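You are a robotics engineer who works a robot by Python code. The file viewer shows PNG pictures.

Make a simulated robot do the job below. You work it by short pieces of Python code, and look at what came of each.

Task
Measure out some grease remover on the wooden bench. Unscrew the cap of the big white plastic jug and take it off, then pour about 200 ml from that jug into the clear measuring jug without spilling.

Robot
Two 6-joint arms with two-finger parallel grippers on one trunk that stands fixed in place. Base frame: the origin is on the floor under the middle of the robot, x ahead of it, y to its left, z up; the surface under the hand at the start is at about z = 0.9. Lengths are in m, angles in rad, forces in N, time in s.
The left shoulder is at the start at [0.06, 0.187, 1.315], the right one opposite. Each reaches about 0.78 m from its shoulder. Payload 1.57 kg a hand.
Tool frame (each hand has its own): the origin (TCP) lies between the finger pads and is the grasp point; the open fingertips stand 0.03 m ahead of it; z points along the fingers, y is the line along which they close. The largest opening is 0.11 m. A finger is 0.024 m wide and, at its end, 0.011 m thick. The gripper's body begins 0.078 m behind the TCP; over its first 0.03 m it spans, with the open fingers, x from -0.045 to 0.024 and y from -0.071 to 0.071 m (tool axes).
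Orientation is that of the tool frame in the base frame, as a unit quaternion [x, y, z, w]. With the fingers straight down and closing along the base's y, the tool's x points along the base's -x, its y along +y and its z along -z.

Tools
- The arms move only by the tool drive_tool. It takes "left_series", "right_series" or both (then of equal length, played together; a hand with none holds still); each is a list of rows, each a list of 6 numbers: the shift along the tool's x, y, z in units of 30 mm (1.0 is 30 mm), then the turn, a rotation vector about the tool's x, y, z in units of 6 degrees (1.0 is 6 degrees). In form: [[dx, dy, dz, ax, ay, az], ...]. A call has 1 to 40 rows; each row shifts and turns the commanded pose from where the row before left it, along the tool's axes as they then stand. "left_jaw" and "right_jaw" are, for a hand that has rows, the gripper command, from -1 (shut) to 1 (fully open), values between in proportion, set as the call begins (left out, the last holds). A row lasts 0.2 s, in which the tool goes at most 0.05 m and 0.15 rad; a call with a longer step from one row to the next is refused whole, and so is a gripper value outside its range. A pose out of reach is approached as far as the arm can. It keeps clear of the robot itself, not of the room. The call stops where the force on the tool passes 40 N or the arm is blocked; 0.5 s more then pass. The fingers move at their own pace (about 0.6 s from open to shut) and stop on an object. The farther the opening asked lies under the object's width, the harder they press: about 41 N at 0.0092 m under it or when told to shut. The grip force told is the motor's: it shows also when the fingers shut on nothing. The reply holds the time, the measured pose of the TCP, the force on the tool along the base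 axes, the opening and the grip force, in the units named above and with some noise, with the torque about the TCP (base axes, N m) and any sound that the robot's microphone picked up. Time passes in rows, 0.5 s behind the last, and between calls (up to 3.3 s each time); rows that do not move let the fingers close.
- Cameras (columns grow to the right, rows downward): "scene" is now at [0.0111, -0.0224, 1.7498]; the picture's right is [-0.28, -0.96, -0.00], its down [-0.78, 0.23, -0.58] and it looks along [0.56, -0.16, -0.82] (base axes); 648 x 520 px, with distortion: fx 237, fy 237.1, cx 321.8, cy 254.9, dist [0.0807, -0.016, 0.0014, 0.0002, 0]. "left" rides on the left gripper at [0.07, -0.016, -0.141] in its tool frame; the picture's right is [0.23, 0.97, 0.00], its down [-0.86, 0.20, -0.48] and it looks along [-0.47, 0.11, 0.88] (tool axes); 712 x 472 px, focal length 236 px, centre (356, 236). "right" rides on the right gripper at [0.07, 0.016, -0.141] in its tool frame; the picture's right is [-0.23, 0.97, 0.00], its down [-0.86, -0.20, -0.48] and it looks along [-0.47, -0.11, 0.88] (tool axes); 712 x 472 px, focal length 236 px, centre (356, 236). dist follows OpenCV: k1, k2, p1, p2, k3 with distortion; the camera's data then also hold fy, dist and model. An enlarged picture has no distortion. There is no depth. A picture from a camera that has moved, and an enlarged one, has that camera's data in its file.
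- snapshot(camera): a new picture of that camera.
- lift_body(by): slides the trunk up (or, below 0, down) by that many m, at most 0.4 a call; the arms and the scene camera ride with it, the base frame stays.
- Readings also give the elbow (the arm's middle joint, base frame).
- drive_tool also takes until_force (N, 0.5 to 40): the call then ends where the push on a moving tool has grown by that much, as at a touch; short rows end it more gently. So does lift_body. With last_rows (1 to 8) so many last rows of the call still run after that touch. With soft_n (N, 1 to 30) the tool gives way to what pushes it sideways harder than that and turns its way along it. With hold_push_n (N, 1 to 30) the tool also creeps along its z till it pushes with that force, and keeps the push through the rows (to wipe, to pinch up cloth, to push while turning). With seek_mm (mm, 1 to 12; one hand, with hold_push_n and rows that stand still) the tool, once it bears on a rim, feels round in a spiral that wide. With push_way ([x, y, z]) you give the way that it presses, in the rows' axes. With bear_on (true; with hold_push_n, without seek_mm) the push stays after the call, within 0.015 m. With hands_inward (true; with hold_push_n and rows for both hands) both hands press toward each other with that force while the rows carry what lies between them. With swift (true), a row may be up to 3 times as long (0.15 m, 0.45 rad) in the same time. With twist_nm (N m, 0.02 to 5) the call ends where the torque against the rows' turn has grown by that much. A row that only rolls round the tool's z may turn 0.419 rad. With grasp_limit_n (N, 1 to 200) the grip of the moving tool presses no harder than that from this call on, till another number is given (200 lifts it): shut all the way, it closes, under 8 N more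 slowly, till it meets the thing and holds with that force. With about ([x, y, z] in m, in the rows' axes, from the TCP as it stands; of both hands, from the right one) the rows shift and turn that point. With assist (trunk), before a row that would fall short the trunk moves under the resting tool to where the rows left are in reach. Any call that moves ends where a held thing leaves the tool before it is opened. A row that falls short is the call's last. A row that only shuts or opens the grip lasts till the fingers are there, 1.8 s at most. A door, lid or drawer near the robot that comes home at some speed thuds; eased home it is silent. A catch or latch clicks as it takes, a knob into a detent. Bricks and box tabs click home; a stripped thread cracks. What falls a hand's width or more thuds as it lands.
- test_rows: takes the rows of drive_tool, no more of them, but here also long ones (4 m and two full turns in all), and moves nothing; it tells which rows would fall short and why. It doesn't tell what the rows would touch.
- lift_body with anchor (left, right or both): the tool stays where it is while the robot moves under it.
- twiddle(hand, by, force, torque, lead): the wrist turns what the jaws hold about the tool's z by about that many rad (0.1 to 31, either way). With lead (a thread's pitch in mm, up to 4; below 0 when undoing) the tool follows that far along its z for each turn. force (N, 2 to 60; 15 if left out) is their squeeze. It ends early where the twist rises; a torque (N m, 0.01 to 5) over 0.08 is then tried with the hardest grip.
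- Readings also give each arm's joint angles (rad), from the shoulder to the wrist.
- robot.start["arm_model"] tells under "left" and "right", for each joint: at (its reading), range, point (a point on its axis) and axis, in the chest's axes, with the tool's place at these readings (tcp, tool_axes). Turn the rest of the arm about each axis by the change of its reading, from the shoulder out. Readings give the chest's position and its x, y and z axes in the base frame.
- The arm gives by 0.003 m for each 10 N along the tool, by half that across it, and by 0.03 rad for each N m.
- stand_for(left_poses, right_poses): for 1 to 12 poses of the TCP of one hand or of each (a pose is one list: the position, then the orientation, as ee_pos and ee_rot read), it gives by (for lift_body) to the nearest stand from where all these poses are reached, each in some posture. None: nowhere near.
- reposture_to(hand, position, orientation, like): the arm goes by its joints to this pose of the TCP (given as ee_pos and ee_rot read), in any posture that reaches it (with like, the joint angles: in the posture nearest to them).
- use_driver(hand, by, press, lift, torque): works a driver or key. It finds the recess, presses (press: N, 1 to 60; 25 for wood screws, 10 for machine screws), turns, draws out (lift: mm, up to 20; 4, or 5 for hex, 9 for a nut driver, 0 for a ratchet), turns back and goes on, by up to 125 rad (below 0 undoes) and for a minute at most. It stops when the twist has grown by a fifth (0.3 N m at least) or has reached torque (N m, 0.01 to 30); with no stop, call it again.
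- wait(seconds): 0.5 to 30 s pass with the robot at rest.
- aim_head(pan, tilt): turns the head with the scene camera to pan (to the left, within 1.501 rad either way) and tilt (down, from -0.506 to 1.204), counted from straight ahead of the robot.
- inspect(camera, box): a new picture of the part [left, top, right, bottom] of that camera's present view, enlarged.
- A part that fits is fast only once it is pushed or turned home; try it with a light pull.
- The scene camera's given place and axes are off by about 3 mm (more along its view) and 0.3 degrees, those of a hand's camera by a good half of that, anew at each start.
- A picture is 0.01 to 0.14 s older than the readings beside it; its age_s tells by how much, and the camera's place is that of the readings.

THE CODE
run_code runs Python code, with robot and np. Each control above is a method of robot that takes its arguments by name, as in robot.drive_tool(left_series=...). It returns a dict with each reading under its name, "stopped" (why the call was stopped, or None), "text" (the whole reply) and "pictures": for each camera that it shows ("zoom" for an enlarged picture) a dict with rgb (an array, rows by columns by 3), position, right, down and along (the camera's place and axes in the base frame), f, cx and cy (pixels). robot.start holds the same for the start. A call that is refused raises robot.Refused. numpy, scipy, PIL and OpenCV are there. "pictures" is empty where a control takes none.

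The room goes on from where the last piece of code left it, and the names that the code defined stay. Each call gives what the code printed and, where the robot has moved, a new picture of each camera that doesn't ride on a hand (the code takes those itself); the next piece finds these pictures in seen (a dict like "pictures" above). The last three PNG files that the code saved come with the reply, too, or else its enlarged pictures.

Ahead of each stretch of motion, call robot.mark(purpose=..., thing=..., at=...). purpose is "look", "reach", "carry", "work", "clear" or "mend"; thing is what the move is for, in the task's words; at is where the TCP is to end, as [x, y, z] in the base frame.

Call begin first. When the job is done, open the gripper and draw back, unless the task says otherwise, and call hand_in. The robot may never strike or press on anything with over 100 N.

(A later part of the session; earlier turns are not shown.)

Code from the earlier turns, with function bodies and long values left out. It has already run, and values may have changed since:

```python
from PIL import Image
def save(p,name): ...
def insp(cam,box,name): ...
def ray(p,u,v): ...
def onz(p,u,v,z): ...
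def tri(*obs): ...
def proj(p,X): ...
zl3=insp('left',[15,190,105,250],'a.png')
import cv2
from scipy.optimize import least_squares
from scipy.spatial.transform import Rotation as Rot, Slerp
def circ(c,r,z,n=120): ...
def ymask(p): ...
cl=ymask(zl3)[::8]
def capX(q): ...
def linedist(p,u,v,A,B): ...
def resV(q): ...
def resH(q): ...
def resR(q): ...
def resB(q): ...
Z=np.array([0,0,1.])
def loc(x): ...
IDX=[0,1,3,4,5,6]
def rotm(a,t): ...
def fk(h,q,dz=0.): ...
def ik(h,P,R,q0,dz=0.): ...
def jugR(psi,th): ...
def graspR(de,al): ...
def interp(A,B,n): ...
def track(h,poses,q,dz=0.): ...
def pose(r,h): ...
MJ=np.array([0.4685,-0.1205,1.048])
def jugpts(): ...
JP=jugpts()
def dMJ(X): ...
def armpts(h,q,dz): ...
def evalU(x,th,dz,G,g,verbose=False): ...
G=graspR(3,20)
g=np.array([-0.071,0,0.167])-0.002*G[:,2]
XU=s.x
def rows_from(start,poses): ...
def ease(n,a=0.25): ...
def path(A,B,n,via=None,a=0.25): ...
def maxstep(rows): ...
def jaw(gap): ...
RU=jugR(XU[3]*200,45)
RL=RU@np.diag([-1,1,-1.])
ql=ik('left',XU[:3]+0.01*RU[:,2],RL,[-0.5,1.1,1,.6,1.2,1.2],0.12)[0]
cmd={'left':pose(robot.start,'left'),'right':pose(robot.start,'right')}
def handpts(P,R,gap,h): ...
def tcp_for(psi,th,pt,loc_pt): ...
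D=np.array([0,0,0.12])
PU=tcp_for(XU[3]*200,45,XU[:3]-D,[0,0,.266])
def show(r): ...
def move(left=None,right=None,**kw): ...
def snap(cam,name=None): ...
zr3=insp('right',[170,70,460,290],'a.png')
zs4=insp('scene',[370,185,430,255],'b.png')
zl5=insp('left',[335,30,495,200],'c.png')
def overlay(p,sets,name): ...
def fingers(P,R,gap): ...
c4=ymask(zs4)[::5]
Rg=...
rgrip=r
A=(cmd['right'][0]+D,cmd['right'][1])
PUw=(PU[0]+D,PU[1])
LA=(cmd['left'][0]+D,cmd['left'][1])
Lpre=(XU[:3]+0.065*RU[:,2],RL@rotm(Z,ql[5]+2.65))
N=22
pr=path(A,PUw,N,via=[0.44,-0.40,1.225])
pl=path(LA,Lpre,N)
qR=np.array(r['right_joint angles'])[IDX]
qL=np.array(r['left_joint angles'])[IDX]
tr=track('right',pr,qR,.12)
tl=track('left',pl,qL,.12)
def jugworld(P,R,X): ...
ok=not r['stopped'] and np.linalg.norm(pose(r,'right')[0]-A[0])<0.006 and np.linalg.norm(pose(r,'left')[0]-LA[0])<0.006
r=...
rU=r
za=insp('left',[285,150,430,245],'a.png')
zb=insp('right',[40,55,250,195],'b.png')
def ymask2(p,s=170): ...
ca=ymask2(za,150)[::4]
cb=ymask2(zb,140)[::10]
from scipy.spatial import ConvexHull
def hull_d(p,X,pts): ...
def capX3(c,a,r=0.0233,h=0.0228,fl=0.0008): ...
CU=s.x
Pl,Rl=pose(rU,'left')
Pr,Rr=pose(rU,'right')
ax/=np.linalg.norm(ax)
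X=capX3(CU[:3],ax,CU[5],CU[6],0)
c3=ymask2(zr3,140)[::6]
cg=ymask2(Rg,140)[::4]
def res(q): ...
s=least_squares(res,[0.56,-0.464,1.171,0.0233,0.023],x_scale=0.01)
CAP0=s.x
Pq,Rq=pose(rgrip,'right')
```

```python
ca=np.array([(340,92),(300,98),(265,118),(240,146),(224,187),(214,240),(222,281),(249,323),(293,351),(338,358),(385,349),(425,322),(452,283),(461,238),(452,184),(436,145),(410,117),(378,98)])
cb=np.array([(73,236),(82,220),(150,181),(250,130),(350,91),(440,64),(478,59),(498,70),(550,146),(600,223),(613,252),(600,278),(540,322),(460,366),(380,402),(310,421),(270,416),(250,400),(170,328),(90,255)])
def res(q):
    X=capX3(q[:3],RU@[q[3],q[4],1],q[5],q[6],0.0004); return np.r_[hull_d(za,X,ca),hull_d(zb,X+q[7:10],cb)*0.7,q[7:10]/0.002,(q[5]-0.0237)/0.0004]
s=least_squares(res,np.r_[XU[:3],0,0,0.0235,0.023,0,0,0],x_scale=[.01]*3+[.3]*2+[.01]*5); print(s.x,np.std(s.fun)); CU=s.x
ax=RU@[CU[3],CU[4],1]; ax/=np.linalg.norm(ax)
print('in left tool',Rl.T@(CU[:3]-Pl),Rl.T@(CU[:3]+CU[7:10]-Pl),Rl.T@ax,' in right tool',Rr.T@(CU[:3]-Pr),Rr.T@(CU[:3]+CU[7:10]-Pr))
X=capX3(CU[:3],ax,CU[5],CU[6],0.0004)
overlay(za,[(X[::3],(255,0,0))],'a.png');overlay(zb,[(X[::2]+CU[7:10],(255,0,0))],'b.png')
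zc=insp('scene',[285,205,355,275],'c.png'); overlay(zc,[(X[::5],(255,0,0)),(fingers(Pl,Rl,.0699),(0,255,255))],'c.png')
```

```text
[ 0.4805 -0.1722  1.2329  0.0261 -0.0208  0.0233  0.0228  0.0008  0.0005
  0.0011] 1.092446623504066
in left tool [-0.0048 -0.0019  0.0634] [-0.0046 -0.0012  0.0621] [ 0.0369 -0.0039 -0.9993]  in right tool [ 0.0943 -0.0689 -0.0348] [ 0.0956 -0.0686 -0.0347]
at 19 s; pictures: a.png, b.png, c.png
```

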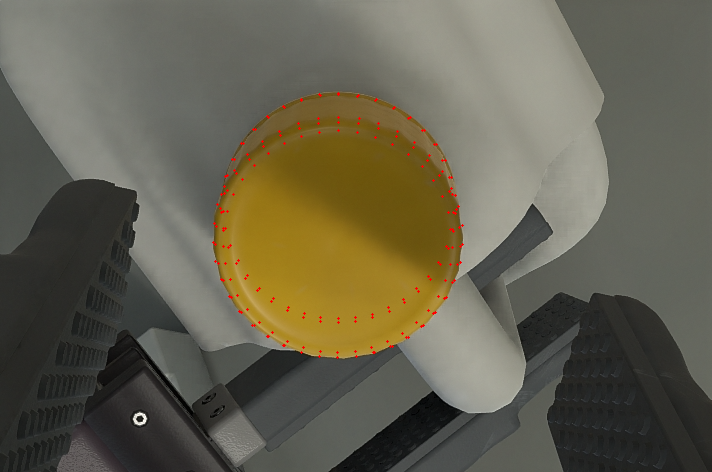

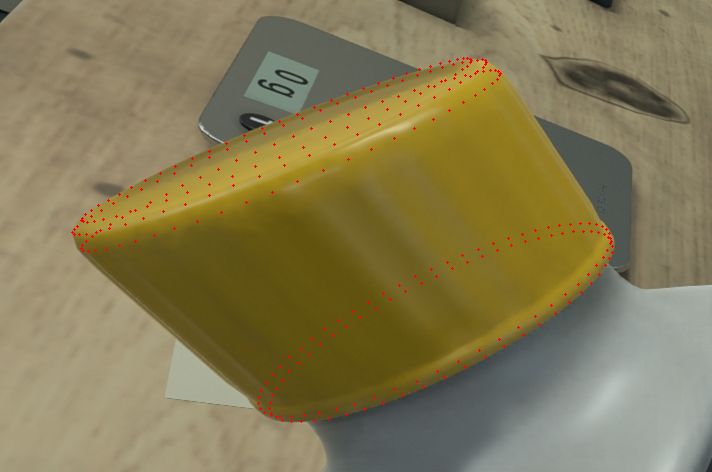

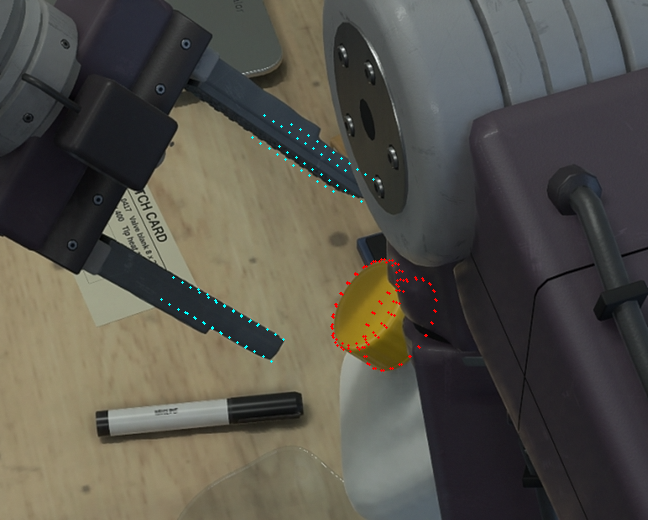

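```python
ct=np.array([-0.0047,-0.0016,0.063]); zt=np.array([-0.030,0.003,1]); zt/=np.linalg.norm(zt)
dR=Rot.from_rotvec(np.cross(Z,zt)).as_matrix()
Lcap=(cmd['left'][0]+cmd['left'][1]@(ct-0.0095*zt),cmd['left'][1]@dR)
robot.mark(purpose='reach',thing='cap of the big white plastic jug',at=[float(v) for v in Lcap[0]])
r=move(left=path(cmd['left'],Lcap,6),until_force=6); show(r)
if not r['stopped']:
    za2=insp('left',[270,170,450,290],'a.png'); Pl,Rl=pose(r,'left')
    overlay(za2,[(capX3(Pl+0.0095*Rl[:,2],-Rl[:,2],.0233,.0228,.0004)[::3],(255,0,0))],'a.png')
    R4=snap('right','b.png')
```

```text
t 21.9 stopped None
  left [ 0.4822 -0.1663  1.2396] dP [-2.3  1.5  0.7] dR [-0.1 -0.1  0.1] F [0.0, -0.1, 0.0] T [0.0, -0.01, 0.01] gap 0.0699 0.1 [-0.372, 1.171, 0.0, 0.962, 0.913, 1.15, -2.712]
  right [ 0.4503 -0.2881  1.2108] dP [-0.2  1.5  0.8] dR [ 0. -0. -0.] F [0.6, 0.1, -8.6] T [0.05, -0.05, 0.0] gap 0.0243 41.1 [-0.075, 1.175, 0.0, 2.478, -2.576, 1.726, -0.548]
at 22 s; pictures: scene, a.png, b.png
```

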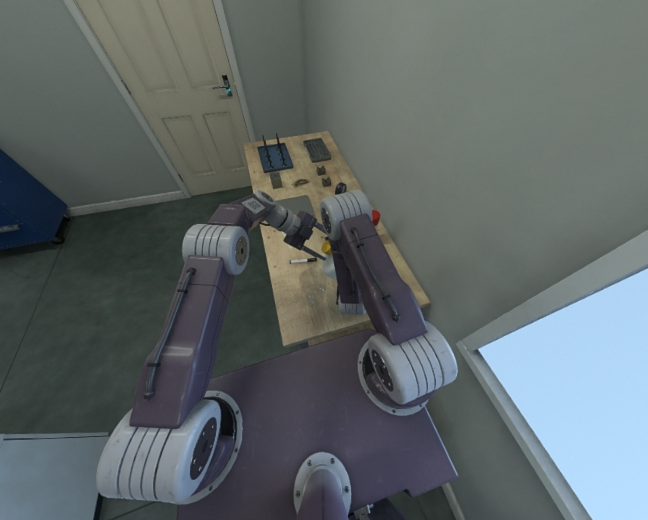

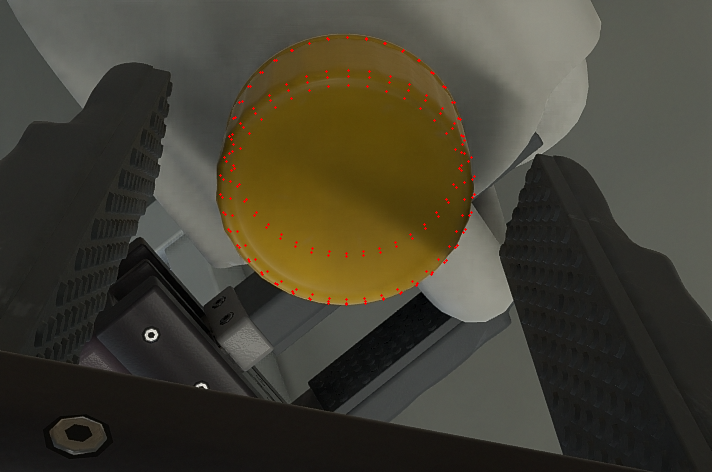

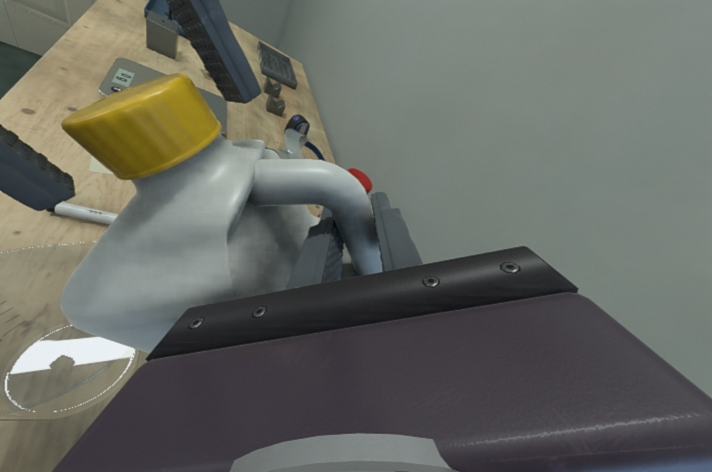

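```python
def screw(A,angs,lead=0.0033):
    return [(A[0]-A[1][:,2]*lead*a/(2*np.pi),A[1]@rotm(Z,-a)) for a in np.cumsum(angs)]
r=move(left=[cmd['left']],left_jaw=-1); show(r)
robot.mark(purpose='work',thing='cap of the big white plastic jug',at=[float(v) for v in Lcap[0]])
r=move(left=screw(cmd['left'],[0.06,0.1,0.14,0.15,0.15]),twist_nm=2.0); show(r)
R5=snap('right','a.png'); za3=insp('left',[270,170,450,290],'b.png')
```

```text
t 22.9 stopped None
  left [ 0.4834 -0.1659  1.2402] dP [-1.1  1.9  1.3] dR [0.1 0.  0.1] F [-0.5, 1.4, -0.2] T [-0.03, -0.03, -0.04] gap 0.0464 40.8 [-0.372, 1.178, 0.0, 0.946, 0.906, 1.159, -2.702]
  right [ 0.4505 -0.2883  1.2106] dP [-0.   1.3  0.6] dR [ 0.   0.  -0.1] F [0.7, -1.1, -10.0] T [0.01, -0.01, -0.06] gap 0.0243 40.6 [-0.077, 1.175, 0.0, 2.477, -2.574, 1.723, -0.548]
t 24.3 stopped None
  left [ 0.4853 -0.1654  1.2417] dP [0.7 2.2 2.6] dR [ 0.1 -0.4  0.1] F [1.3, 2.5, 1.0] T [-0.01, -0.15, 0.1] gap 0.0464 40.8 [-0.372, 1.175, 0.0, 0.949, 0.906, 1.157, -2.105]
  right [ 0.4501 -0.2883  1.2107] dP [-0.4  1.3  0.7] dR [ 0.2  0.2 -0.2] F [-1.1, -1.3, -10.0] T [0.02, 0.09, -0.11] gap 0.0243 41.1 [-0.077, 1.171, 0.0, 2.478, -2.574, 1.717, -0.548]
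at 24 s; pictures: scene, a.png, b.png
```

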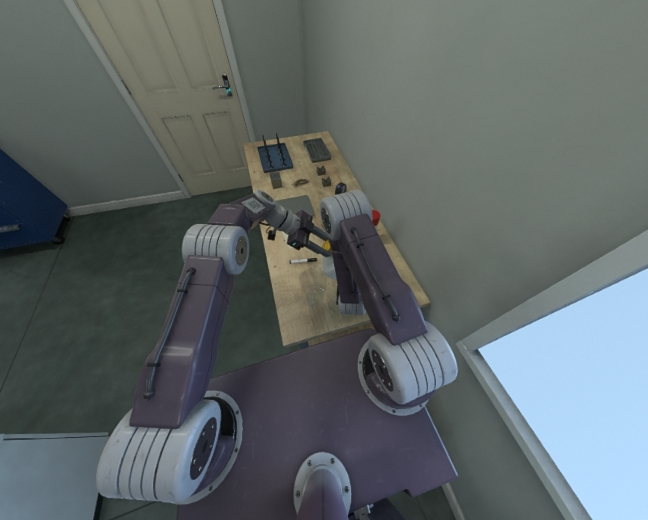

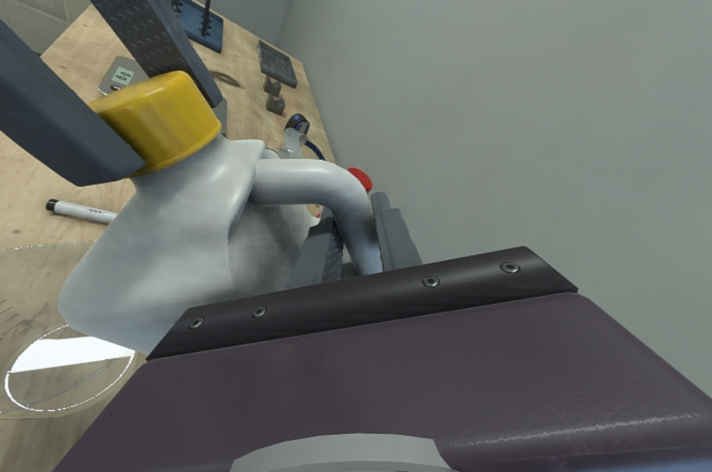

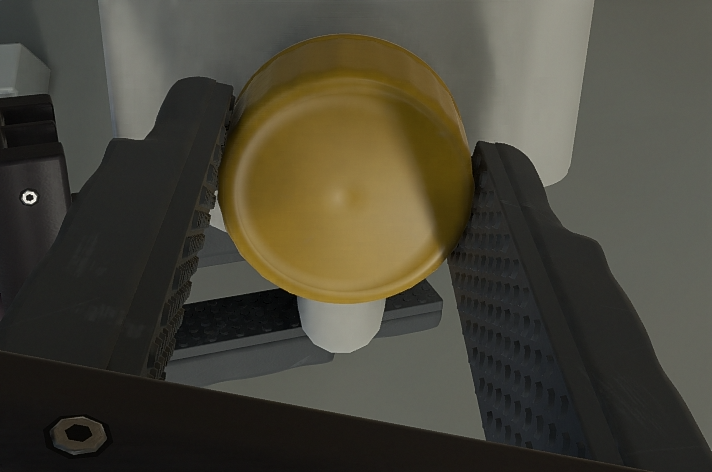

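```python
angs=np.diff(np.r_[0,ease(16,0.15)])*4.95; print(angs.max())
r=move(left=screw(cmd['left'],angs),twist_nm=1.0,until_force=18); show(r); print(r['text'])
R6=snap('right','a.png'); za4=insp('left',[270,170,450,290],'b.png')
```

```text
0.36219512195121983
t 27.9 stopped None
  left [ 0.4822 -0.1636  1.2421] dP [-2.9  2.2  1.2] dR [ 0.  -0.1  0.2] F [1.9, 2.4, 0.5] T [0.07, -0.05, 0.01] gap 0.0464 41.1 [-0.367, 1.164, 0.0, 0.967, 0.909, 1.155, 2.838]
  right [ 0.4501 -0.2886  1.2108] dP [-0.4  1.   0.8] dR [-0.1  0.   0.1] F [-1.4, -2.9, -9.5] T [-0.02, -0.01, 0.02] gap 0.0243 41.0 [-0.073, 1.176, 0.0, 2.478, -2.578, 1.728, -0.552]
t: 27.9
left_ee_pos: [0.4822, -0.1636, 1.2421]
left_ee_rot: [0.914, -0.1, -0.079, 0.385]
left_force: [1.9, 2.4, 0.5]
left_ft_torque: [0.07, -0.05, 0.01]
left_finger_gap: 0.0464
left_finger_force: 41.1
left_joint angles: [-0.367, 1.164, 0.0, 0.967, 0.909, 1.155, 2.838]
left_elbow: [0.316, 0.0892, 1.5178]
right_ee_pos: [0.4501, -0.2886, 1.2108]
right_ee_rot: [0.789, 0.128, 0.473, 0.372]
right_force: [-1.4, -2.9, -9.5]
right_ft_torque: [-0.02, -0.01, 0.02]
right_finger_gap: 0.0243
right_finger_force: 41.0
right_joint angles: [-0.073, 1.176, 0.0, 2.478, -2.578, 1.728, -0.552]
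right_elbow: [0.3383, -0.1663, 1.5148]
left joints allow a turn about the tool's z of: [5.76, -0.175]
trunk travel left (down, up): [-0.963, 0.027]
chest position: [0.0046, -0.0028, 1.4355]
chest axes: [[1.0, 0.0, -0.0027], [0.0, 1.0, 0.0012], [0.0027, -0.0012, 1.0]]
head pan, tilt: [-0.286, 0.951]
at 28 s; pictures: scene, a.png, b.png
```

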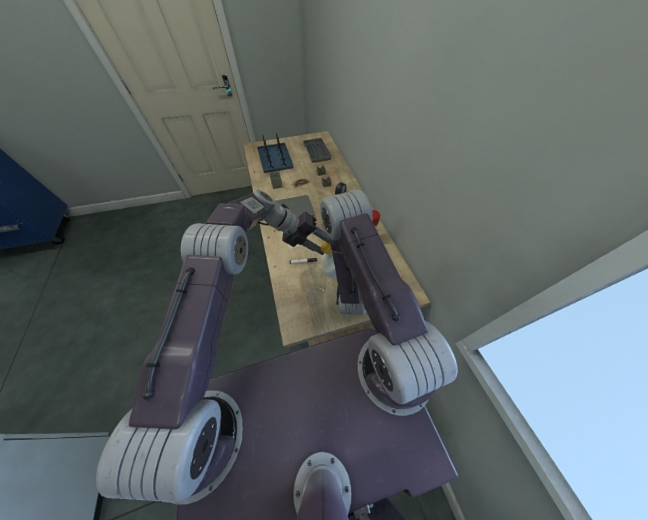

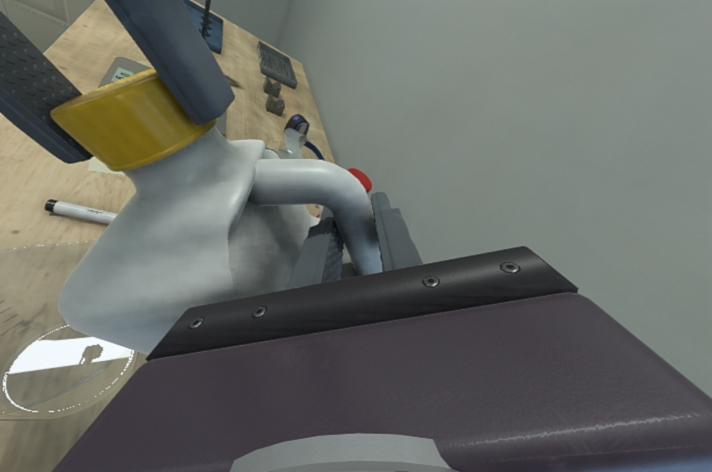

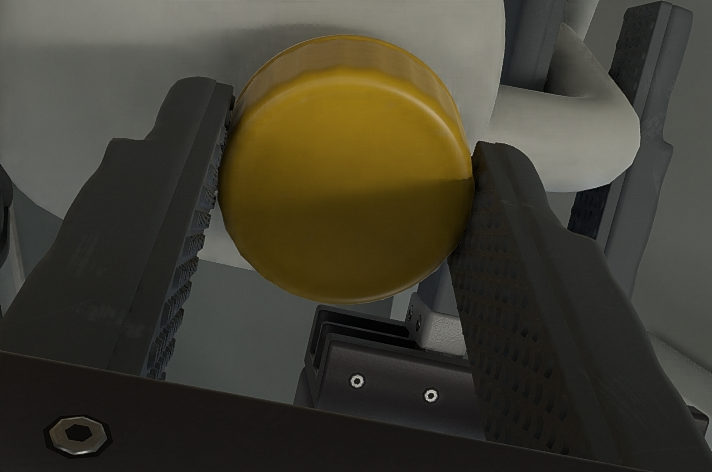

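```python
Lend=cmd['left']
r=move(left=[(Lend[0]-Lend[1][:,2]*d,Lend[1]) for d in(0.001,0.002,0.003)],until_force=7); show(r)
print('axial',np.array(r['left_force'])@ax, np.array(r['right_force'])@ax)
R7=snap('right','a.png')
```

```text
t 28.8 stopped None
  left [ 0.4845 -0.1626  1.2445] dP [-1.3  1.1  1.5] dR [ 0.  -0.2  0. ] F [-0.6, 1.5, -1.2] T [0.05, -0.02, 0.0] gap 0.0464 41.0 [-0.363, 1.164, 0.0, 0.958, 0.904, 1.164, 2.84]
  right [ 0.4507 -0.2881  1.2111] dP [0.2 1.5 1.1] dR [ 0.5 -0.3 -0.1] F [0.7, -1.6, -8.3] T [0.18, -0.1, -0.08] gap 0.0243 40.7 [-0.075, 1.173, 0.0, 2.478, -2.578, 1.724, -0.543]
axial 0.07076127248508718 -6.655661637105162
at 29 s; pictures: scene, a.png
```

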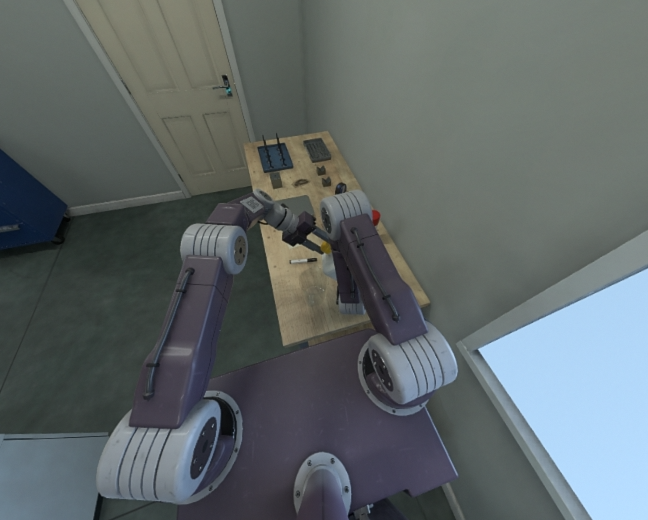

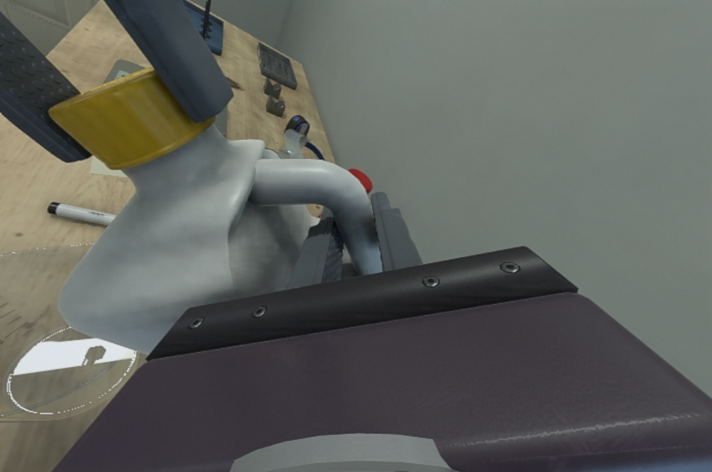

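```python
A_=cmd['left']
r=move(left=[(A_[0]-A_[1][:,2]*d,A_[1]) for d in(0.0015,0.003,0.0045)],until_force=6); show(r)
print('axial',np.array(r['left_force'])@ax, np.array(r['right_force'])@ax)
R8=snap('right','a.png')
```

```text
t 29.7 stopped None
  left [ 0.4842 -0.1582  1.2468] dP [-2.6  2.4  0.7] dR [-0.1 -0.2 -0.2] F [0.4, -0.3, -1.5] T [0.07, -0.01, -0.01] gap 0.0464 40.6 [-0.358, 1.155, 0.0, 0.967, 0.904, 1.169, 2.834]
  right [ 0.4502 -0.2879  1.211 ] dP [-0.3  1.7  1. ] dR [ 0.4 -0.2  0.1] F [0.5, -0.5, -6.5] T [0.12, -0.11, 0.0] gap 0.0243 40.9 [-0.075, 1.175, 0.0, 2.478, -2.58, 1.726, -0.545]
axial -1.1480682446385013 -4.704537940420587
at 30 s; pictures: scene, a.png
```

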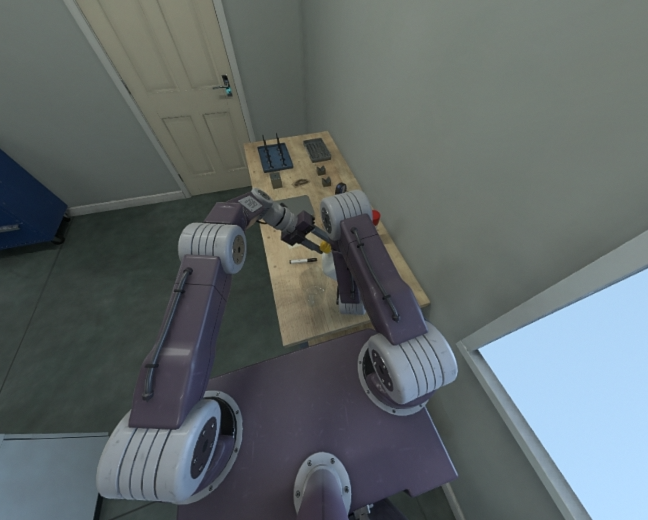

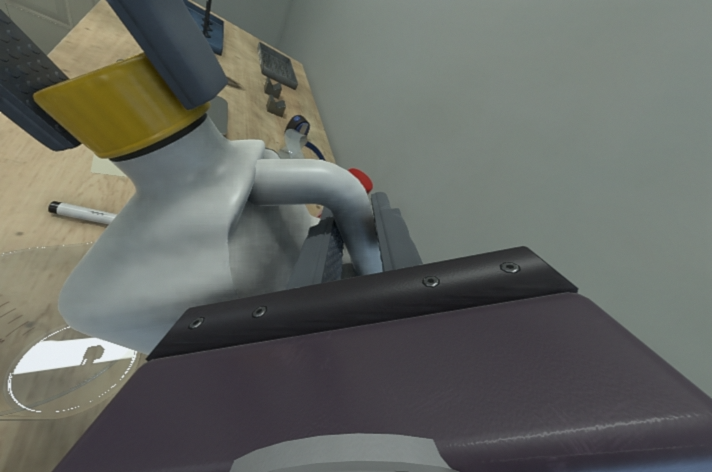

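```python
A_=cmd['left']; B_=(A_[0]-A_[1][:,2]*0.028,A_[1])
robot.mark(purpose='carry',thing='cap of the big white plastic jug',at=[float(v) for v in B_[0]])
r=move(left=path(A_,B_,5),until_force=8); show(r); rOff=r
zn1=insp('right',[0,20,300,220],'a.png'); L3=snap('left','b.png')
```

```text
t 31.4 stopped None
  left [ 0.4916 -0.1386  1.2665] dP [-1.5  2.8  1.1] dR [-0.1 -0.2 -0.1] F [-0.1, -0.2, 0.8] T [-0.01, 0.03, 0.0] gap 0.0464 40.8 [-0.316, 1.117, 0.0, 0.97, 0.881, 1.218, 2.84]
  right [ 0.4504 -0.2878  1.2108] dP [-0.1  1.8  0.8] dR [ 0.2 -0.1 -0.1] F [0.2, -0.1, -9.6] T [0.09, -0.08, 0.02] gap 0.0243 40.7 [-0.075, 1.176, 0.0, 2.477, -2.576, 1.726, -0.548]
at 31 s; pictures: scene, a.png, b.png
```

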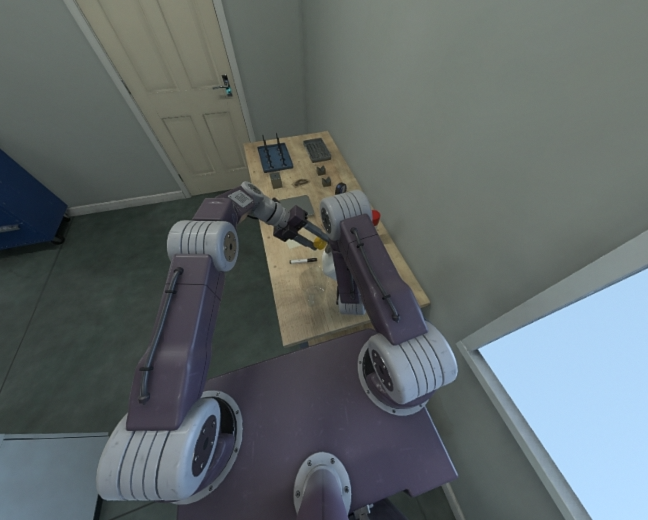

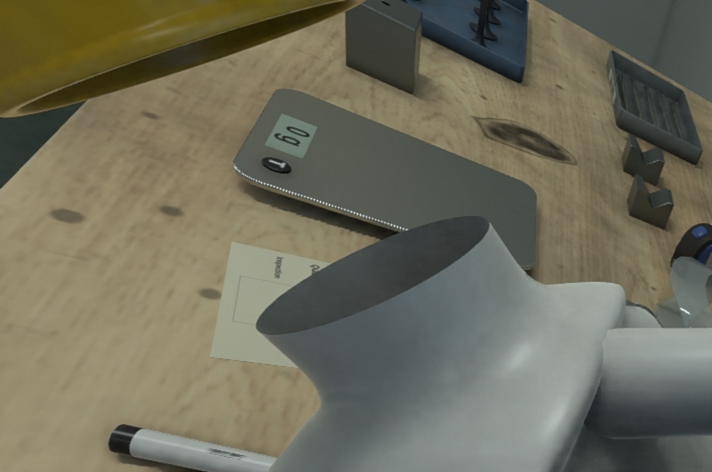

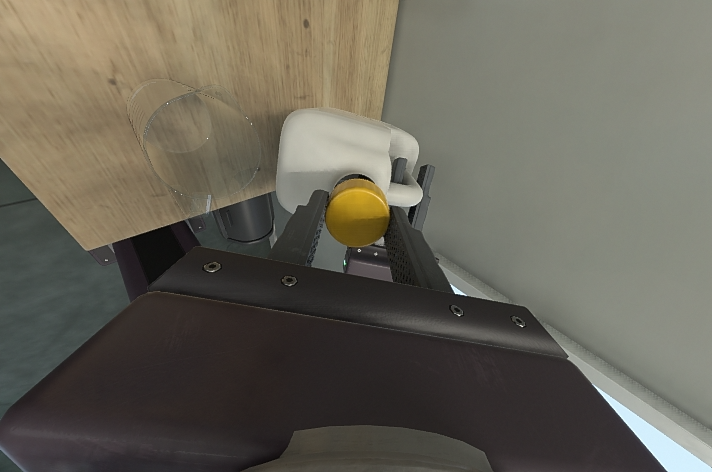

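```python
def ring3(c,a,r,n=120):
    a=a/np.linalg.norm(a); e1=np.cross(a,[0.9,-0.5,0.1]);e1/=np.linalg.norm(e1);e2=np.cross(a,e1)
    t=np.linspace(0,2*np.pi,n,endpoint=False)[:,None]; return c+r*(np.cos(t)*e1+np.sin(t)*e2)
mp=np.array([(256,326),(268,304),(310,273),(370,243),(430,222),(475,215),(490,225),(475,248),(430,280),(370,309),(310,330),(272,335)])
capR=CU[:3]+CU[7:10]
def res(q): return np.r_[hull_d(zn1,ring3(capR-ax*q[0]+RU@[q[2],q[3],0],ax+RU@[q[4],q[5],0],q[1]),mp),q[2:4]/0.0005,q[4:6]/0.02]
s=least_squares(res,[0.015,0.02,0,0,0,0]); print(s.x,np.std(s.fun))
mouth=capR-ax*s.x[0]; RM=s.x[1]
Pr,Rr=pose(rOff,'right'); mouth_t=Rr.T@(mouth-Pr); print('mouth in tool',mouth_t,'r',RM)
# jug frame in tool: w = measured axis, u from handle to mouth
w_t=Rr.T@ax; u_t=mouth_t-np.array([0,0,0.0]); u_t=u_t-w_t*(u_t@w_t); u_t/=np.linalg.norm(u_t); print('u,w in tool',u_t,w_t,'nominal',G[0],G[2])
u_t=G[0]-w_t*(G[0]@w_t); u_t/=np.linalg.norm(u_t)
JT=np.stack([u_t,np.cross(w_t,u_t),w_t],1); WM=0.2685-s.x[0]; OT=mouth_t-WM*w_t
def jugW(P,R,X): return (np.atleast_2d(X)@JT.T+OT)@R.T+P
JP2=JP[JP[:,2]<0.26]
zj=insp('left',[250,90,450,240],'a.png'); overlay(zj,[(jugW(Pr,Rr,JP2),(255,0,0)),(ring3(mouth,ax,RM,40),(0,255,0))],'a.png')
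R9=snap('right'); overlay(R9,[(jugW(Pr,Rr,JP2),(255,0,0)),(ring3(mouth,ax,RM,40),(0,255,0)),(circ(MJ,0.0595,1.0478),(0,0,255))],'b.png')
save(zl5,'c.png')
im=Image.fromarray(zl5['rgb']).crop((370,130,530,320)).resize((800,950),Image.BICUBIC); im.save('c.png')
```

```text
[ 0.0169  0.0212  0.0001  0.0001 -0.0327  0.0192] 0.543268918312264
mouth in tool [ 0.0789 -0.0684 -0.0293] r 0.021193734733578135
u,w in tool [-0.038 -0.999 -0.025] [ 0.9465 -0.028  -0.3215] nominal [ 0.0179 -0.9986  0.0492] [ 0.9397  0.     -0.342 ]
at 31 s; pictures: a.png, b.png, c.png
```

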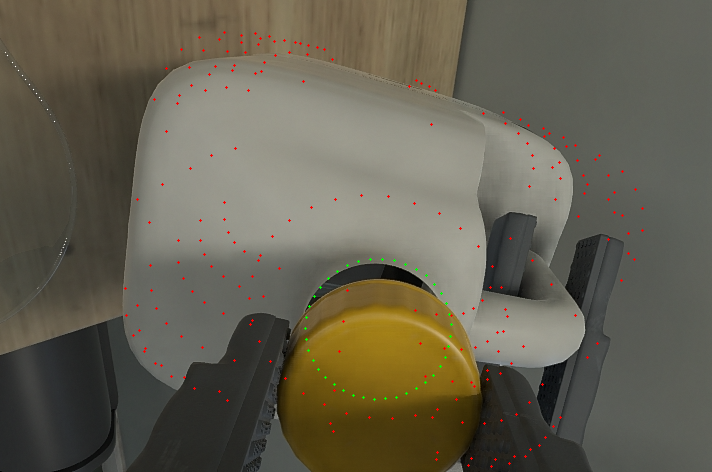

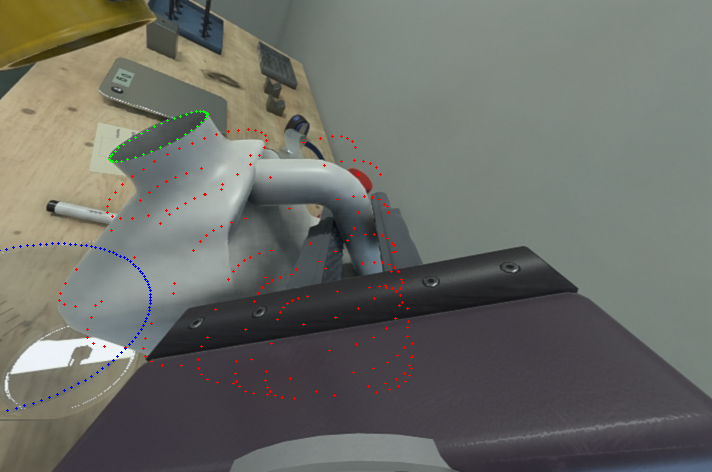

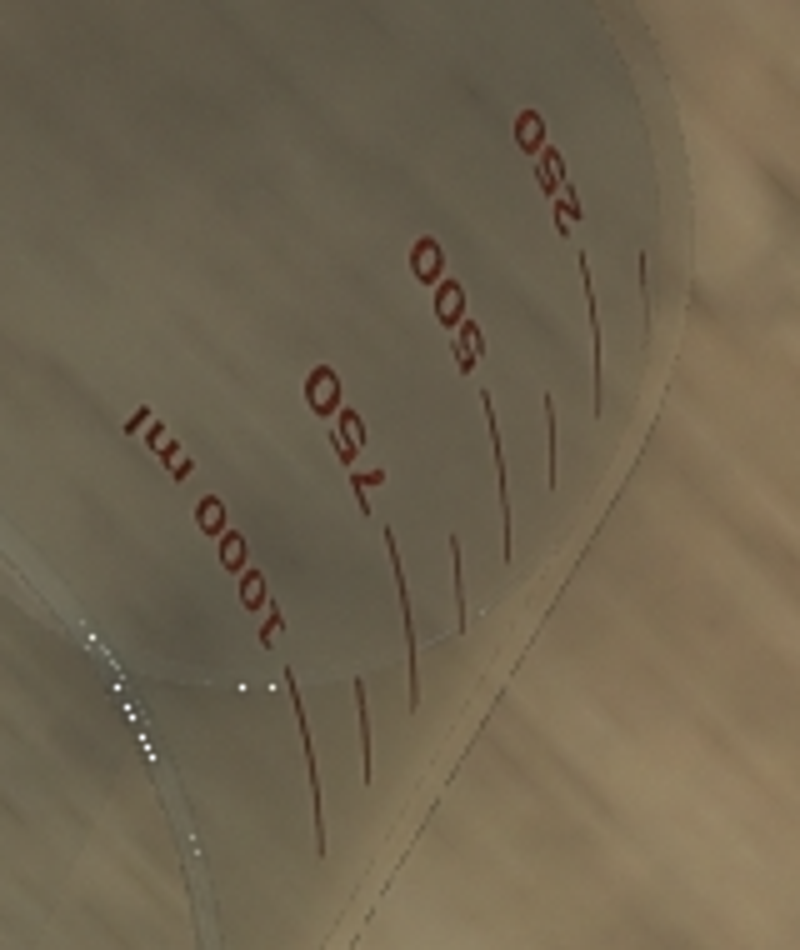

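```python
from scipy.optimize import brentq
def rcone(z): return 0.0498+(z-0.905)/(1.0478-0.905)*(0.0590-0.0498)
def oncone(p,u,v,c=MJ,near=True,dr=0):
    o,d=ray(p,u,v); f=lambda t: np.linalg.norm((o+t*d)[:2]-c[:2])-rcone((o+t*d)[2])-dr
    ts=np.linspace(0.05,1.3,2500); vals=np.array([f(t) for t in ts]); i=np.where(np.diff(np.sign(vals)))[0]
    i=i[0] if near else i[-1]; return o+d*brentq(f,ts[i],ts[i+1])
for ml,(a,b) in zip(range(125,1001,125),[(646,295),(595,333),(551,441),(501,475),(459,583),(405,618),(364,730),(310,760)]):
    x=oncone(zl5,370+a/5-.4,130+b/5-.4); print(ml,x,np.degrees(np.arctan2(*(x[:2]-MJ[:2])[::-1])))
# denser jug surface
def jugpts2():
    prof=np.array([(0,.085,.06),(.02,.089,.064),(.185,.089,.064),(.21,.078,.055),(.235,.035,.032),(.24,.0215,.0215),(WM,.0215,.0215)]);P=[]
    for w in np.r_[np.linspace(0,.18,19),np.linspace(.185,WM,20)]:
        a=np.interp(w,prof[:,0],prof[:,1]);b=np.interp(w,prof[:,0],prof[:,2]);e=np.interp(w,[.21,.238],[.4,1])
        for t in np.linspace(0,2*np.pi,64,endpoint=False): P.append([a*np.sign(np.cos(t))*abs(np.cos(t))**e,b*np.sign(np.sin(t))*abs(np.sin(t))**e,w])
        for vv in np.linspace(-.5,.5,7): P.append([a,b*vv*(1.2-e),w])
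    return np.array(P)
JP3=jugpts2(); LIP=np.array([RM,0,WM])
def pour_pose(psi,th,back,h):
    Rj=jugR(psi,th); R=Rj@JT.T; lip=MJ+[0,0,h]-back*jugR(psi,0)[:,0]
    return (lip-R@(JT@LIP+OT),R)
qR=np.array(rOff['right_joint angles'])[IDX]
for th in (60,70,80,90,100,105,110,115,120,125,130):
    s=''
    for back in (0.015,0.025):
        h=brentq(lambda h: dMJ(jugW(*pour_pose(68,th,back,h),JP3))-0.015,-0.01,0.2); s+=' back %.3f h %.3f'%(back,h)
    Pp=pour_pose(68,th,0.02,h); q,e,m=ik('right',*Pp,qR,.12); qR=q
    print(th,s,Pp[0],np.round(q,2),'m %.2f'%m.min(),'W',fk('right',q,.12)[2][4],'hand zmin %.3f'%handpts(*Pp,.024,'right')[:,2].min())
```

```text
125 [ 0.5023 -0.083   0.9156] 48.0402587140034
250 [ 0.5    -0.0796  0.9328] 52.3734398188602
375 [ 0.5036 -0.0814  0.9478] 48.12549746889566
500 [ 0.5012 -0.0781  0.9631] 52.3645693479914
625 [ 0.5048 -0.08    0.9766] 48.13450514591259
750 [ 0.5022 -0.0765  0.9915] 52.53085527921646
875 [ 0.506  -0.0787  1.004 ] 48.10791048440032
1000 [ 0.5031 -0.0752  1.0175] 52.63381052152298
60  back 0.015 h 0.124 back 0.025 h 0.119 [ 0.4222 -0.2506  1.1989] [-0.43  1.28  2.37 -2.11  1.61 -0.61] m 0.20 W [ 0.232  -0.1085  1.2503] hand zmin 1.133
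70  back 0.015 h 0.106 back 0.025 h 0.103 [ 0.425  -0.2438  1.203 ] [-0.48  1.29  2.31 -2.02  1.6  -0.81] m 0.25 W [ 0.2377 -0.0942  1.2431] hand zmin 1.135
80  back 0.015 h 0.093 back 0.025 h 0.087 [ 0.429  -0.2338  1.2059] [-0.53  1.31  2.24 -1.93  1.6  -1.01] m 0.32 W [ 0.244  -0.0787  1.2335] hand zmin 1.137
90  back 0.015 h 0.077 back 0.025 h 0.072 [ 0.4342 -0.221   1.2075] [-0.58  1.34  2.16 -1.86  1.61 -1.22] m 0.39 W [ 0.2505 -0.0625  1.2218] hand zmin 1.141
100  back 0.015 h 0.064 back 0.025 h 0.059 [ 0.4403 -0.2058  1.2074] [-0.62  1.38  2.07 -1.8   1.64 -1.43] m 0.37 W [ 0.2571 -0.0461  1.2078] hand zmin 1.134
105  back 0.015 h 0.058 back 0.025 h 0.051 [ 0.4437 -0.1974  1.2048] [-0.64  1.41  2.01 -1.77  1.66 -1.54] m 0.35 W [ 0.2604 -0.038   1.1984] hand zmin 1.126
110  back 0.015 h 0.051 back 0.025 h 0.043 [ 0.4473 -0.1886  1.2024] [-0.65  1.44  1.95 -1.75  1.67 -1.65] m 0.33 W [ 0.2637 -0.03    1.1891] hand zmin 1.120
115  back 0.015 h 0.044 back 0.025 h 0.037 [ 0.451  -0.1794  1.1999] [-0.67  1.47  1.89 -1.74  1.69 -1.76] m 0.31 W [ 0.2668 -0.0221  1.1798] hand zmin 1.114
120  back 0.015 h 0.037 back 0.025 h 0.032 [ 0.4548 -0.1699  1.1981] [-0.69  1.49  1.84 -1.73  1.71 -1.87] m 0.29 W [ 0.2699 -0.0146  1.1714] hand zmin 1.109
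125  back 0.015 h 0.031 back 0.025 h 0.027 [ 0.4587 -0.1603  1.1953] [-0.7   1.53  1.78 -1.73  1.74 -1.98] m 0.27 W [ 0.2728 -0.0073  1.1622] hand zmin 1.104
130  back 0.015 h 0.026 back 0.025 h 0.022 [ 0.4627 -0.1504  1.1923] [-0.71  1.56  1.72 -1.73  1.76 -2.09] m 0.25 W [ 0.2756 -0.0004  1.1531] hand zmin 1.100
at 31 s; pictures: none, as the robot has not moved
```

```python
TH=np.array([45,60,70,80,90,100,110,120,130,140]); HH=np.array([.155,.124,.106,.091,.076,.063,.049,.037,.028,.024])
def PP(th): return pour_pose(68,th,0.02,np.interp(th,TH,HH))
def toolR(z,xh):
    z=np.array(z,float);z/=np.linalg.norm(z);x=np.array(xh,float);x-=z*(x@z);x/=np.linalg.norm(x);return np.stack([x,np.cross(z,x),z],1)
Lview=(np.array([0.505,0.05,1.115]),toolR([-0.15,-0.83,-0.53],cmd['left'][1][:,0]))
def campose(P,R,h='left'):
    p0=L3; Pm,Rm=pose(rOff,'left'); T=R@Rm.T
    return dict(rgb=p0['rgb'],position=P+T@(p0['position']-Pm),right=T@p0['right'],down=T@p0['down'],along=T@p0['along'],f=p0['f'],cx=p0['cx'],cy=p0['cy'])
cp=campose(*Lview); print(cp['position'])
overlay(cp,[(circ(MJ,0.0595,1.0478),(0,0,255)),(circ(MJ,0.051,0.926),(0,255,0)),(jugW(*PP(112),JP3[-600::3]),(255,0,0)),(np.array([[.5,-.08,z] for z in np.linspace(.915,1.02,8)]),(255,255,255))],'a.png')
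N=16
Rt=PP(70)
pl=path(cmd['left'],Lview,12,via=[0.515,0.0,1.27])+[Lview]*4
pr=[cmd['right']]*2+path(cmd['right'],Rt,14)
qR=np.array(rOff['right_joint angles'])[IDX]; qL=np.array(rOff['left_joint angles'])[IDX]
tr=track('right',pr,qR,.12); tl=track('left',pl,qL,.12)
print(maxstep(rows_from(cmd['right'],pr)),maxstep(rows_from(cmd['left'],pl)))
for i in range(N):
    X=jugW(*pr[i],JP3); HL=handpts(*pl[i],0.047,'left'); A=armpts('right',tr[i][0],.12);B=armpts('left',tl[i][0],.12)
    print(i,np.round(tr[i][0],2),np.round(tl[i][0],2),'m %.2f %.2f'%(tr[i][2].min(),tl[i][2].min()),'mj %.3f lefthand-jug %.3f left-mj %.3f arms %.3f'%(dMJ(X),np.linalg.norm(X[:,None]-HL[None],axis=2).min(),dMJ(HL),np.linalg.norm(A[:,None]-B[None],axis=2).min()))
q=tr[-1][0]
for th in (90,110,125,135):
    q=ik('right',*PP(th),q,.12)[0]; A=armpts('right',q,.12); HR=handpts(*PP(th),.024,'right')
    print(th,'arms %.3f arm-hand %.3f hands %.3f'%(np.linalg.norm(A[:,None]-B[None],axis=2).min(),np.linalg.norm(A[:,None]-HL[None],axis=2).min(),np.linalg.norm(HR[:,None]-HL[None],axis=2).min()))
ex=[PP(t) for t in range(75,136,5)]
print(robot.test_rows(left_series=rows_from(cmd['left'],pl+[Lview]*len(ex)),right_series=rows_from(cmd['right'],pr+ex))['text'])
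# predicted volume held against tilt
gu,gv,gw=np.meshgrid(np.arange(-.09,.09,.002)+.001,np.arange(-.064,.064,.002)+.001,np.arange(0.002,WM,.002)+.001,indexing='ij')
prof=np.array([(0,.082,.057),(.02,.086,.061),(.18,.086,.061),(.207,.072,.051),(.232,.033,.03),(.24,.02,.02),(WM,.02,.02)])
a=np.interp(gw,prof[:,0],prof[:,1]);b=np.interp(gw,prof[:,0],prof[:,2]);n=np.interp(gw,[.21,.238],[5,2])
ins=((abs(gu)/a)**n+(abs(gv)/b)**n<1)&~((gu<-.025)&(gw>.125)); VX=np.stack([gu[ins],gv[ins],gw[ins]],1); print('cap',len(VX)*.008)
def held(th):
    up=jugR(0,th)[2]; m=VX@up<LIP@up; return m.sum()*.008
print([(t,round(held(t))) for t in range(70,135,5)])
```

```text
[0.5958 0.1669 1.1761]
(np.float64(0.005), np.float64(0.039)) (np.float64(0.0308), np.float64(0.025))
0 [-0.06  1.18  2.45 -2.59  1.71 -0.57] [-0.31  1.16  0.89  0.87  1.25  2.87] m 0.11 0.13 mj 0.033 lefthand-jug 0.038 left-mj 0.171 arms 0.241
1 [-0.06  1.18  2.45 -2.59  1.71 -0.57] [-0.27  1.15  0.93  0.88  1.25  2.83] m 0.11 0.18 mj 0.033 lefthand-jug 0.049 left-mj 0.171 arms 0.253
2 [-0.07  1.18  2.45 -2.58  1.71 -0.57] [-0.22  1.13  0.98  0.9   1.26  2.76] m 0.11 0.25 mj 0.033 lefthand-jug 0.065 left-mj 0.168 arms 0.273
3 [-0.08  1.18  2.45 -2.56  1.71 -0.57] [-0.16  1.14  1.03  0.91  1.28  2.68] m 0.11 0.32 mj 0.032 lefthand-jug 0.081 left-mj 0.161 arms 0.293
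4 [-0.12  1.19  2.45 -2.52  1.7  -0.58] [-0.1   1.16  1.05  0.92  1.29  2.61] m 0.12 0.39 mj 0.032 lefthand-jug 0.095 left-mj 0.152 arms 0.310
5 [-0.16  1.2   2.44 -2.46  1.69 -0.6 ] [-0.05  1.19  1.05  0.93  1.3   2.54] m 0.13 0.46 mj 0.030 lefthand-jug 0.107 left-mj 0.142 arms 0.317
6 [-0.2   1.21  2.43 -2.4   1.68 -0.61] [-0.    1.25  1.04  0.94  1.31  2.48] m 0.14 0.52 mj 0.029 lefthand-jug 0.119 left-mj 0.130 arms 0.319
7 [-0.24  1.22  2.42 -2.34  1.67 -0.63] [0.04 1.32 1.   0.95 1.33 2.43] m 0.15 0.57 mj 0.027 lefthand-jug 0.130 left-mj 0.119 arms 0.321
8 [-0.28  1.23  2.41 -2.29  1.66 -0.66] [0.08 1.41 0.94 0.96 1.34 2.38] m 0.16 0.62 mj 0.025 lefthand-jug 0.142 left-mj 0.110 arms 0.321
9 [-0.32  1.24  2.39 -2.23  1.65 -0.68] [0.11 1.5  0.86 0.96 1.36 2.36] m 0.17 0.64 mj 0.024 lefthand-jug 0.153 left-mj 0.104 arms 0.319
10 [-0.36  1.24  2.38 -2.18  1.64 -0.71] [0.13 1.57 0.79 0.96 1.37 2.35] m 0.19 0.63 mj 0.022 lefthand-jug 0.158 left-mj 0.102 arms 0.313
11 [-0.4   1.25  2.36 -2.13  1.62 -0.73] [0.13 1.59 0.76 0.96 1.38 2.35] m 0.20 0.63 mj 0.021 lefthand-jug 0.158 left-mj 0.101 arms 0.304
12 [-0.43  1.26  2.35 -2.08  1.61 -0.77] [0.13 1.59 0.76 0.96 1.38 2.35] m 0.22 0.63 mj 0.019 lefthand-jug 0.155 left-mj 0.101 arms 0.295
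13 [-0.46  1.27  2.33 -2.04  1.61 -0.79] [0.13 1.59 0.76 0.96 1.38 2.35] m 0.23 0.63 mj 0.017 lefthand-jug 0.153 left-mj 0.101 arms 0.288
14 [-0.47  1.28  2.33 -2.02  1.6  -0.8 ] [0.13 1.59 0.76 0.96 1.38 2.35] m 0.24 0.63 mj 0.017 lefthand-jug 0.152 left-mj 0.101 arms 0.284
15 [-0.48  1.28  2.32 -2.02  1.6  -0.81] [0.13 1.59 0.76 0.96 1.38 2.35] m 0.24 0.63 mj 0.017 lefthand-jug 0.151 left-mj 0.101 arms 0.283
90 arms 0.254 arm-hand 0.227 hands 0.144
110 arms 0.231 arm-hand 0.190 hands 0.098
125 arms 0.218 arm-hand 0.160 hands 0.071
135 arms 0.213 arm-hand 0.140 hands 0.057
every row is in reach
cap 3636.256
[(70, 2862), (75, 2510), (80, 2174), (85, 1848), (90, 1506), (95, 1207), (100, 881), (105, 564), (110, 346), (115, 216), (120, 130), (125, 71), (130, 29)]
at 31 s; pictures: scene, a.png
```

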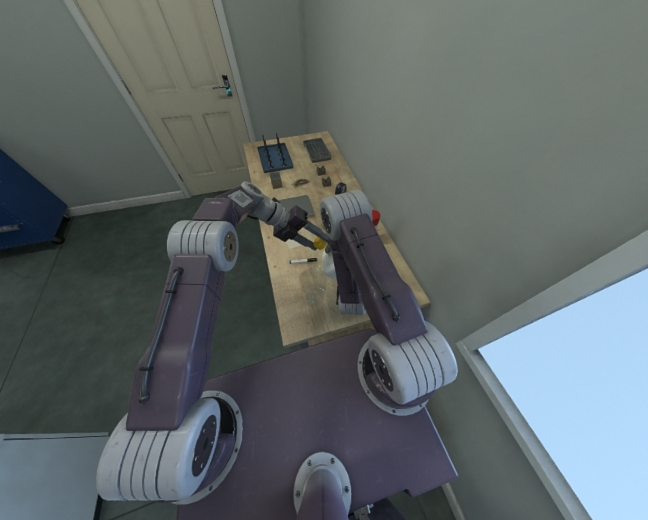

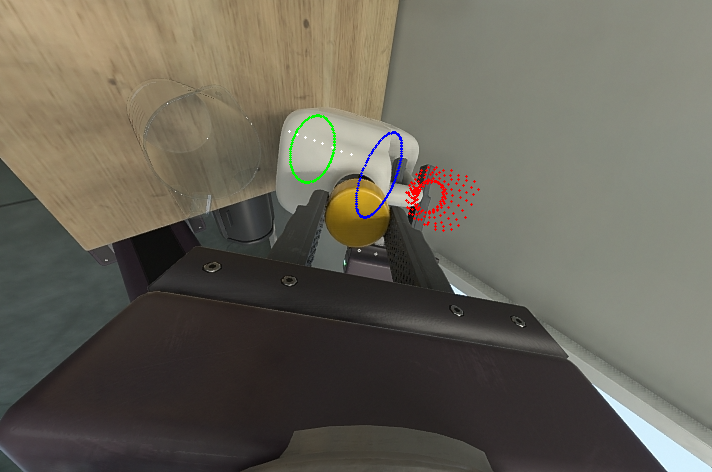

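```python
robot.mark(purpose='carry',thing='big white plastic jug',at=[float(v) for v in Rt[0]])
r=move(pl+[Lview]*5,pr+[Rt]*5); show(r); r70=r; print(r['right_mean force'],r['left_mean force'])
Pr,Rr=pose(r,'right')
zv=insp('left',[265,95,485,245],'a.png')
overlay(zv,[(circ(MJ,0.0595,1.0478,60),(0,0,255)),(circ(MJ,0.0498,0.905,60),(0,255,0)),(jugW(Pr,Rr,JP3[-71:-7:2]),(255,0,0))],'b.png')
R10=snap('right','c.png')
```

```text
t 36.4 stopped None
  left [0.5028 0.0518 1.1153] dP [-2.2  1.8  0.3] dR [-0.1 -0.  -0. ] F [-0.1, -0.3, -0.1] T [-0.01, 0.03, 0.02] gap 0.0464 40.2 [0.14, 1.545, 0.0, 0.855, 0.97, 1.354, 2.306]
  right [ 0.4253 -0.2432  1.2071] dP [0.3 0.6 0.7] dR [ 0.  -0.1  0.2] F [0.7, 0.1, -9.4] T [0.42, -0.19, -0.01] gap 0.0243 41.0 [-0.494, 1.279, 0.0, 2.344, -2.007, 1.609, -0.785]
[0.1, -0.12, -9.44] [0.11, -0.15, -0.14]
at 36 s; pictures: scene, a.png, b.png, c.png
```

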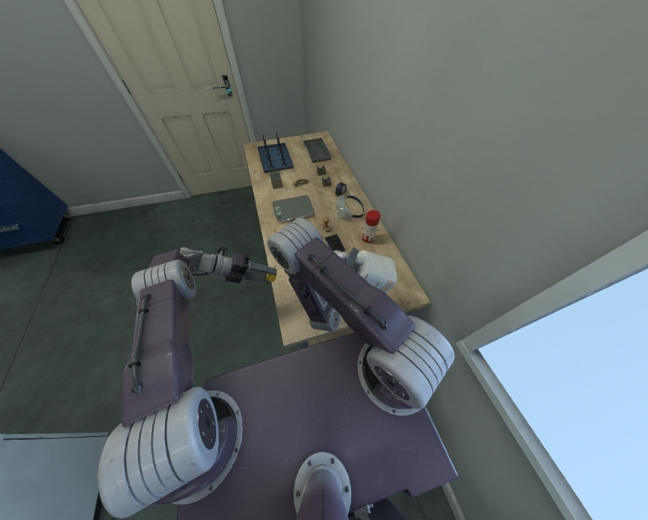

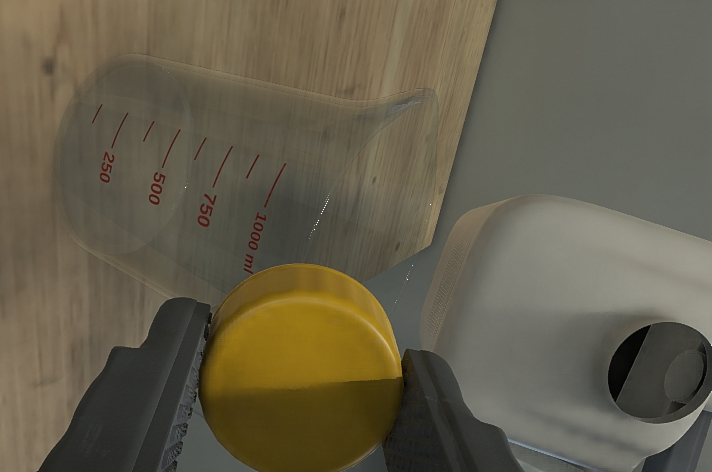

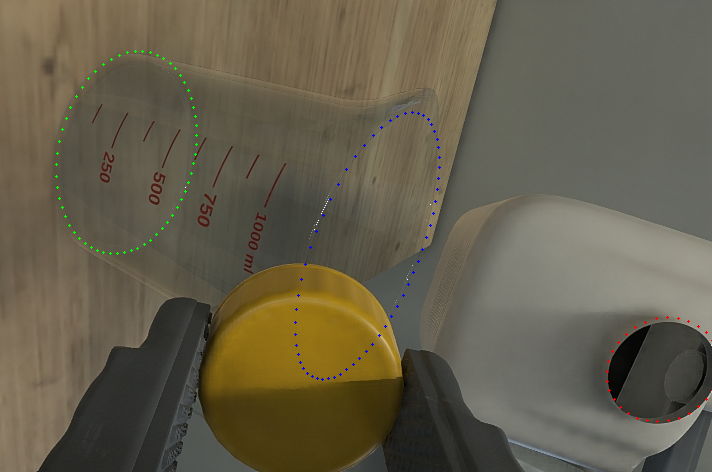

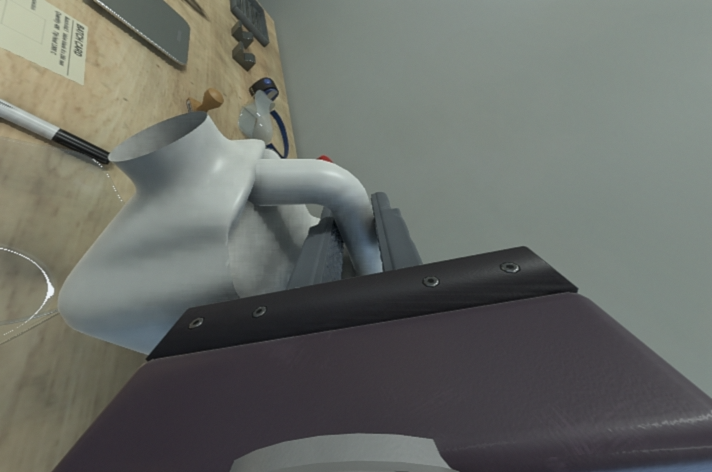

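```python
BOXL=[275,105,385,185]
def bright(p,name,gam=0.55): Image.fromarray((255*(p['rgb']/255.)**gam).astype(np.uint8)).save(name)
zm=insp('left',[440,185,505,240],'a.png'); bright(zm,'a.png')
zE=insp('left',BOXL,'b.png')
print(robot.snapshot(camera='left').keys())
```

```text
dict_keys(['stopped', 'text', 'taken', 'pictures'])
at 36 s; pictures: a.png, b.png
```

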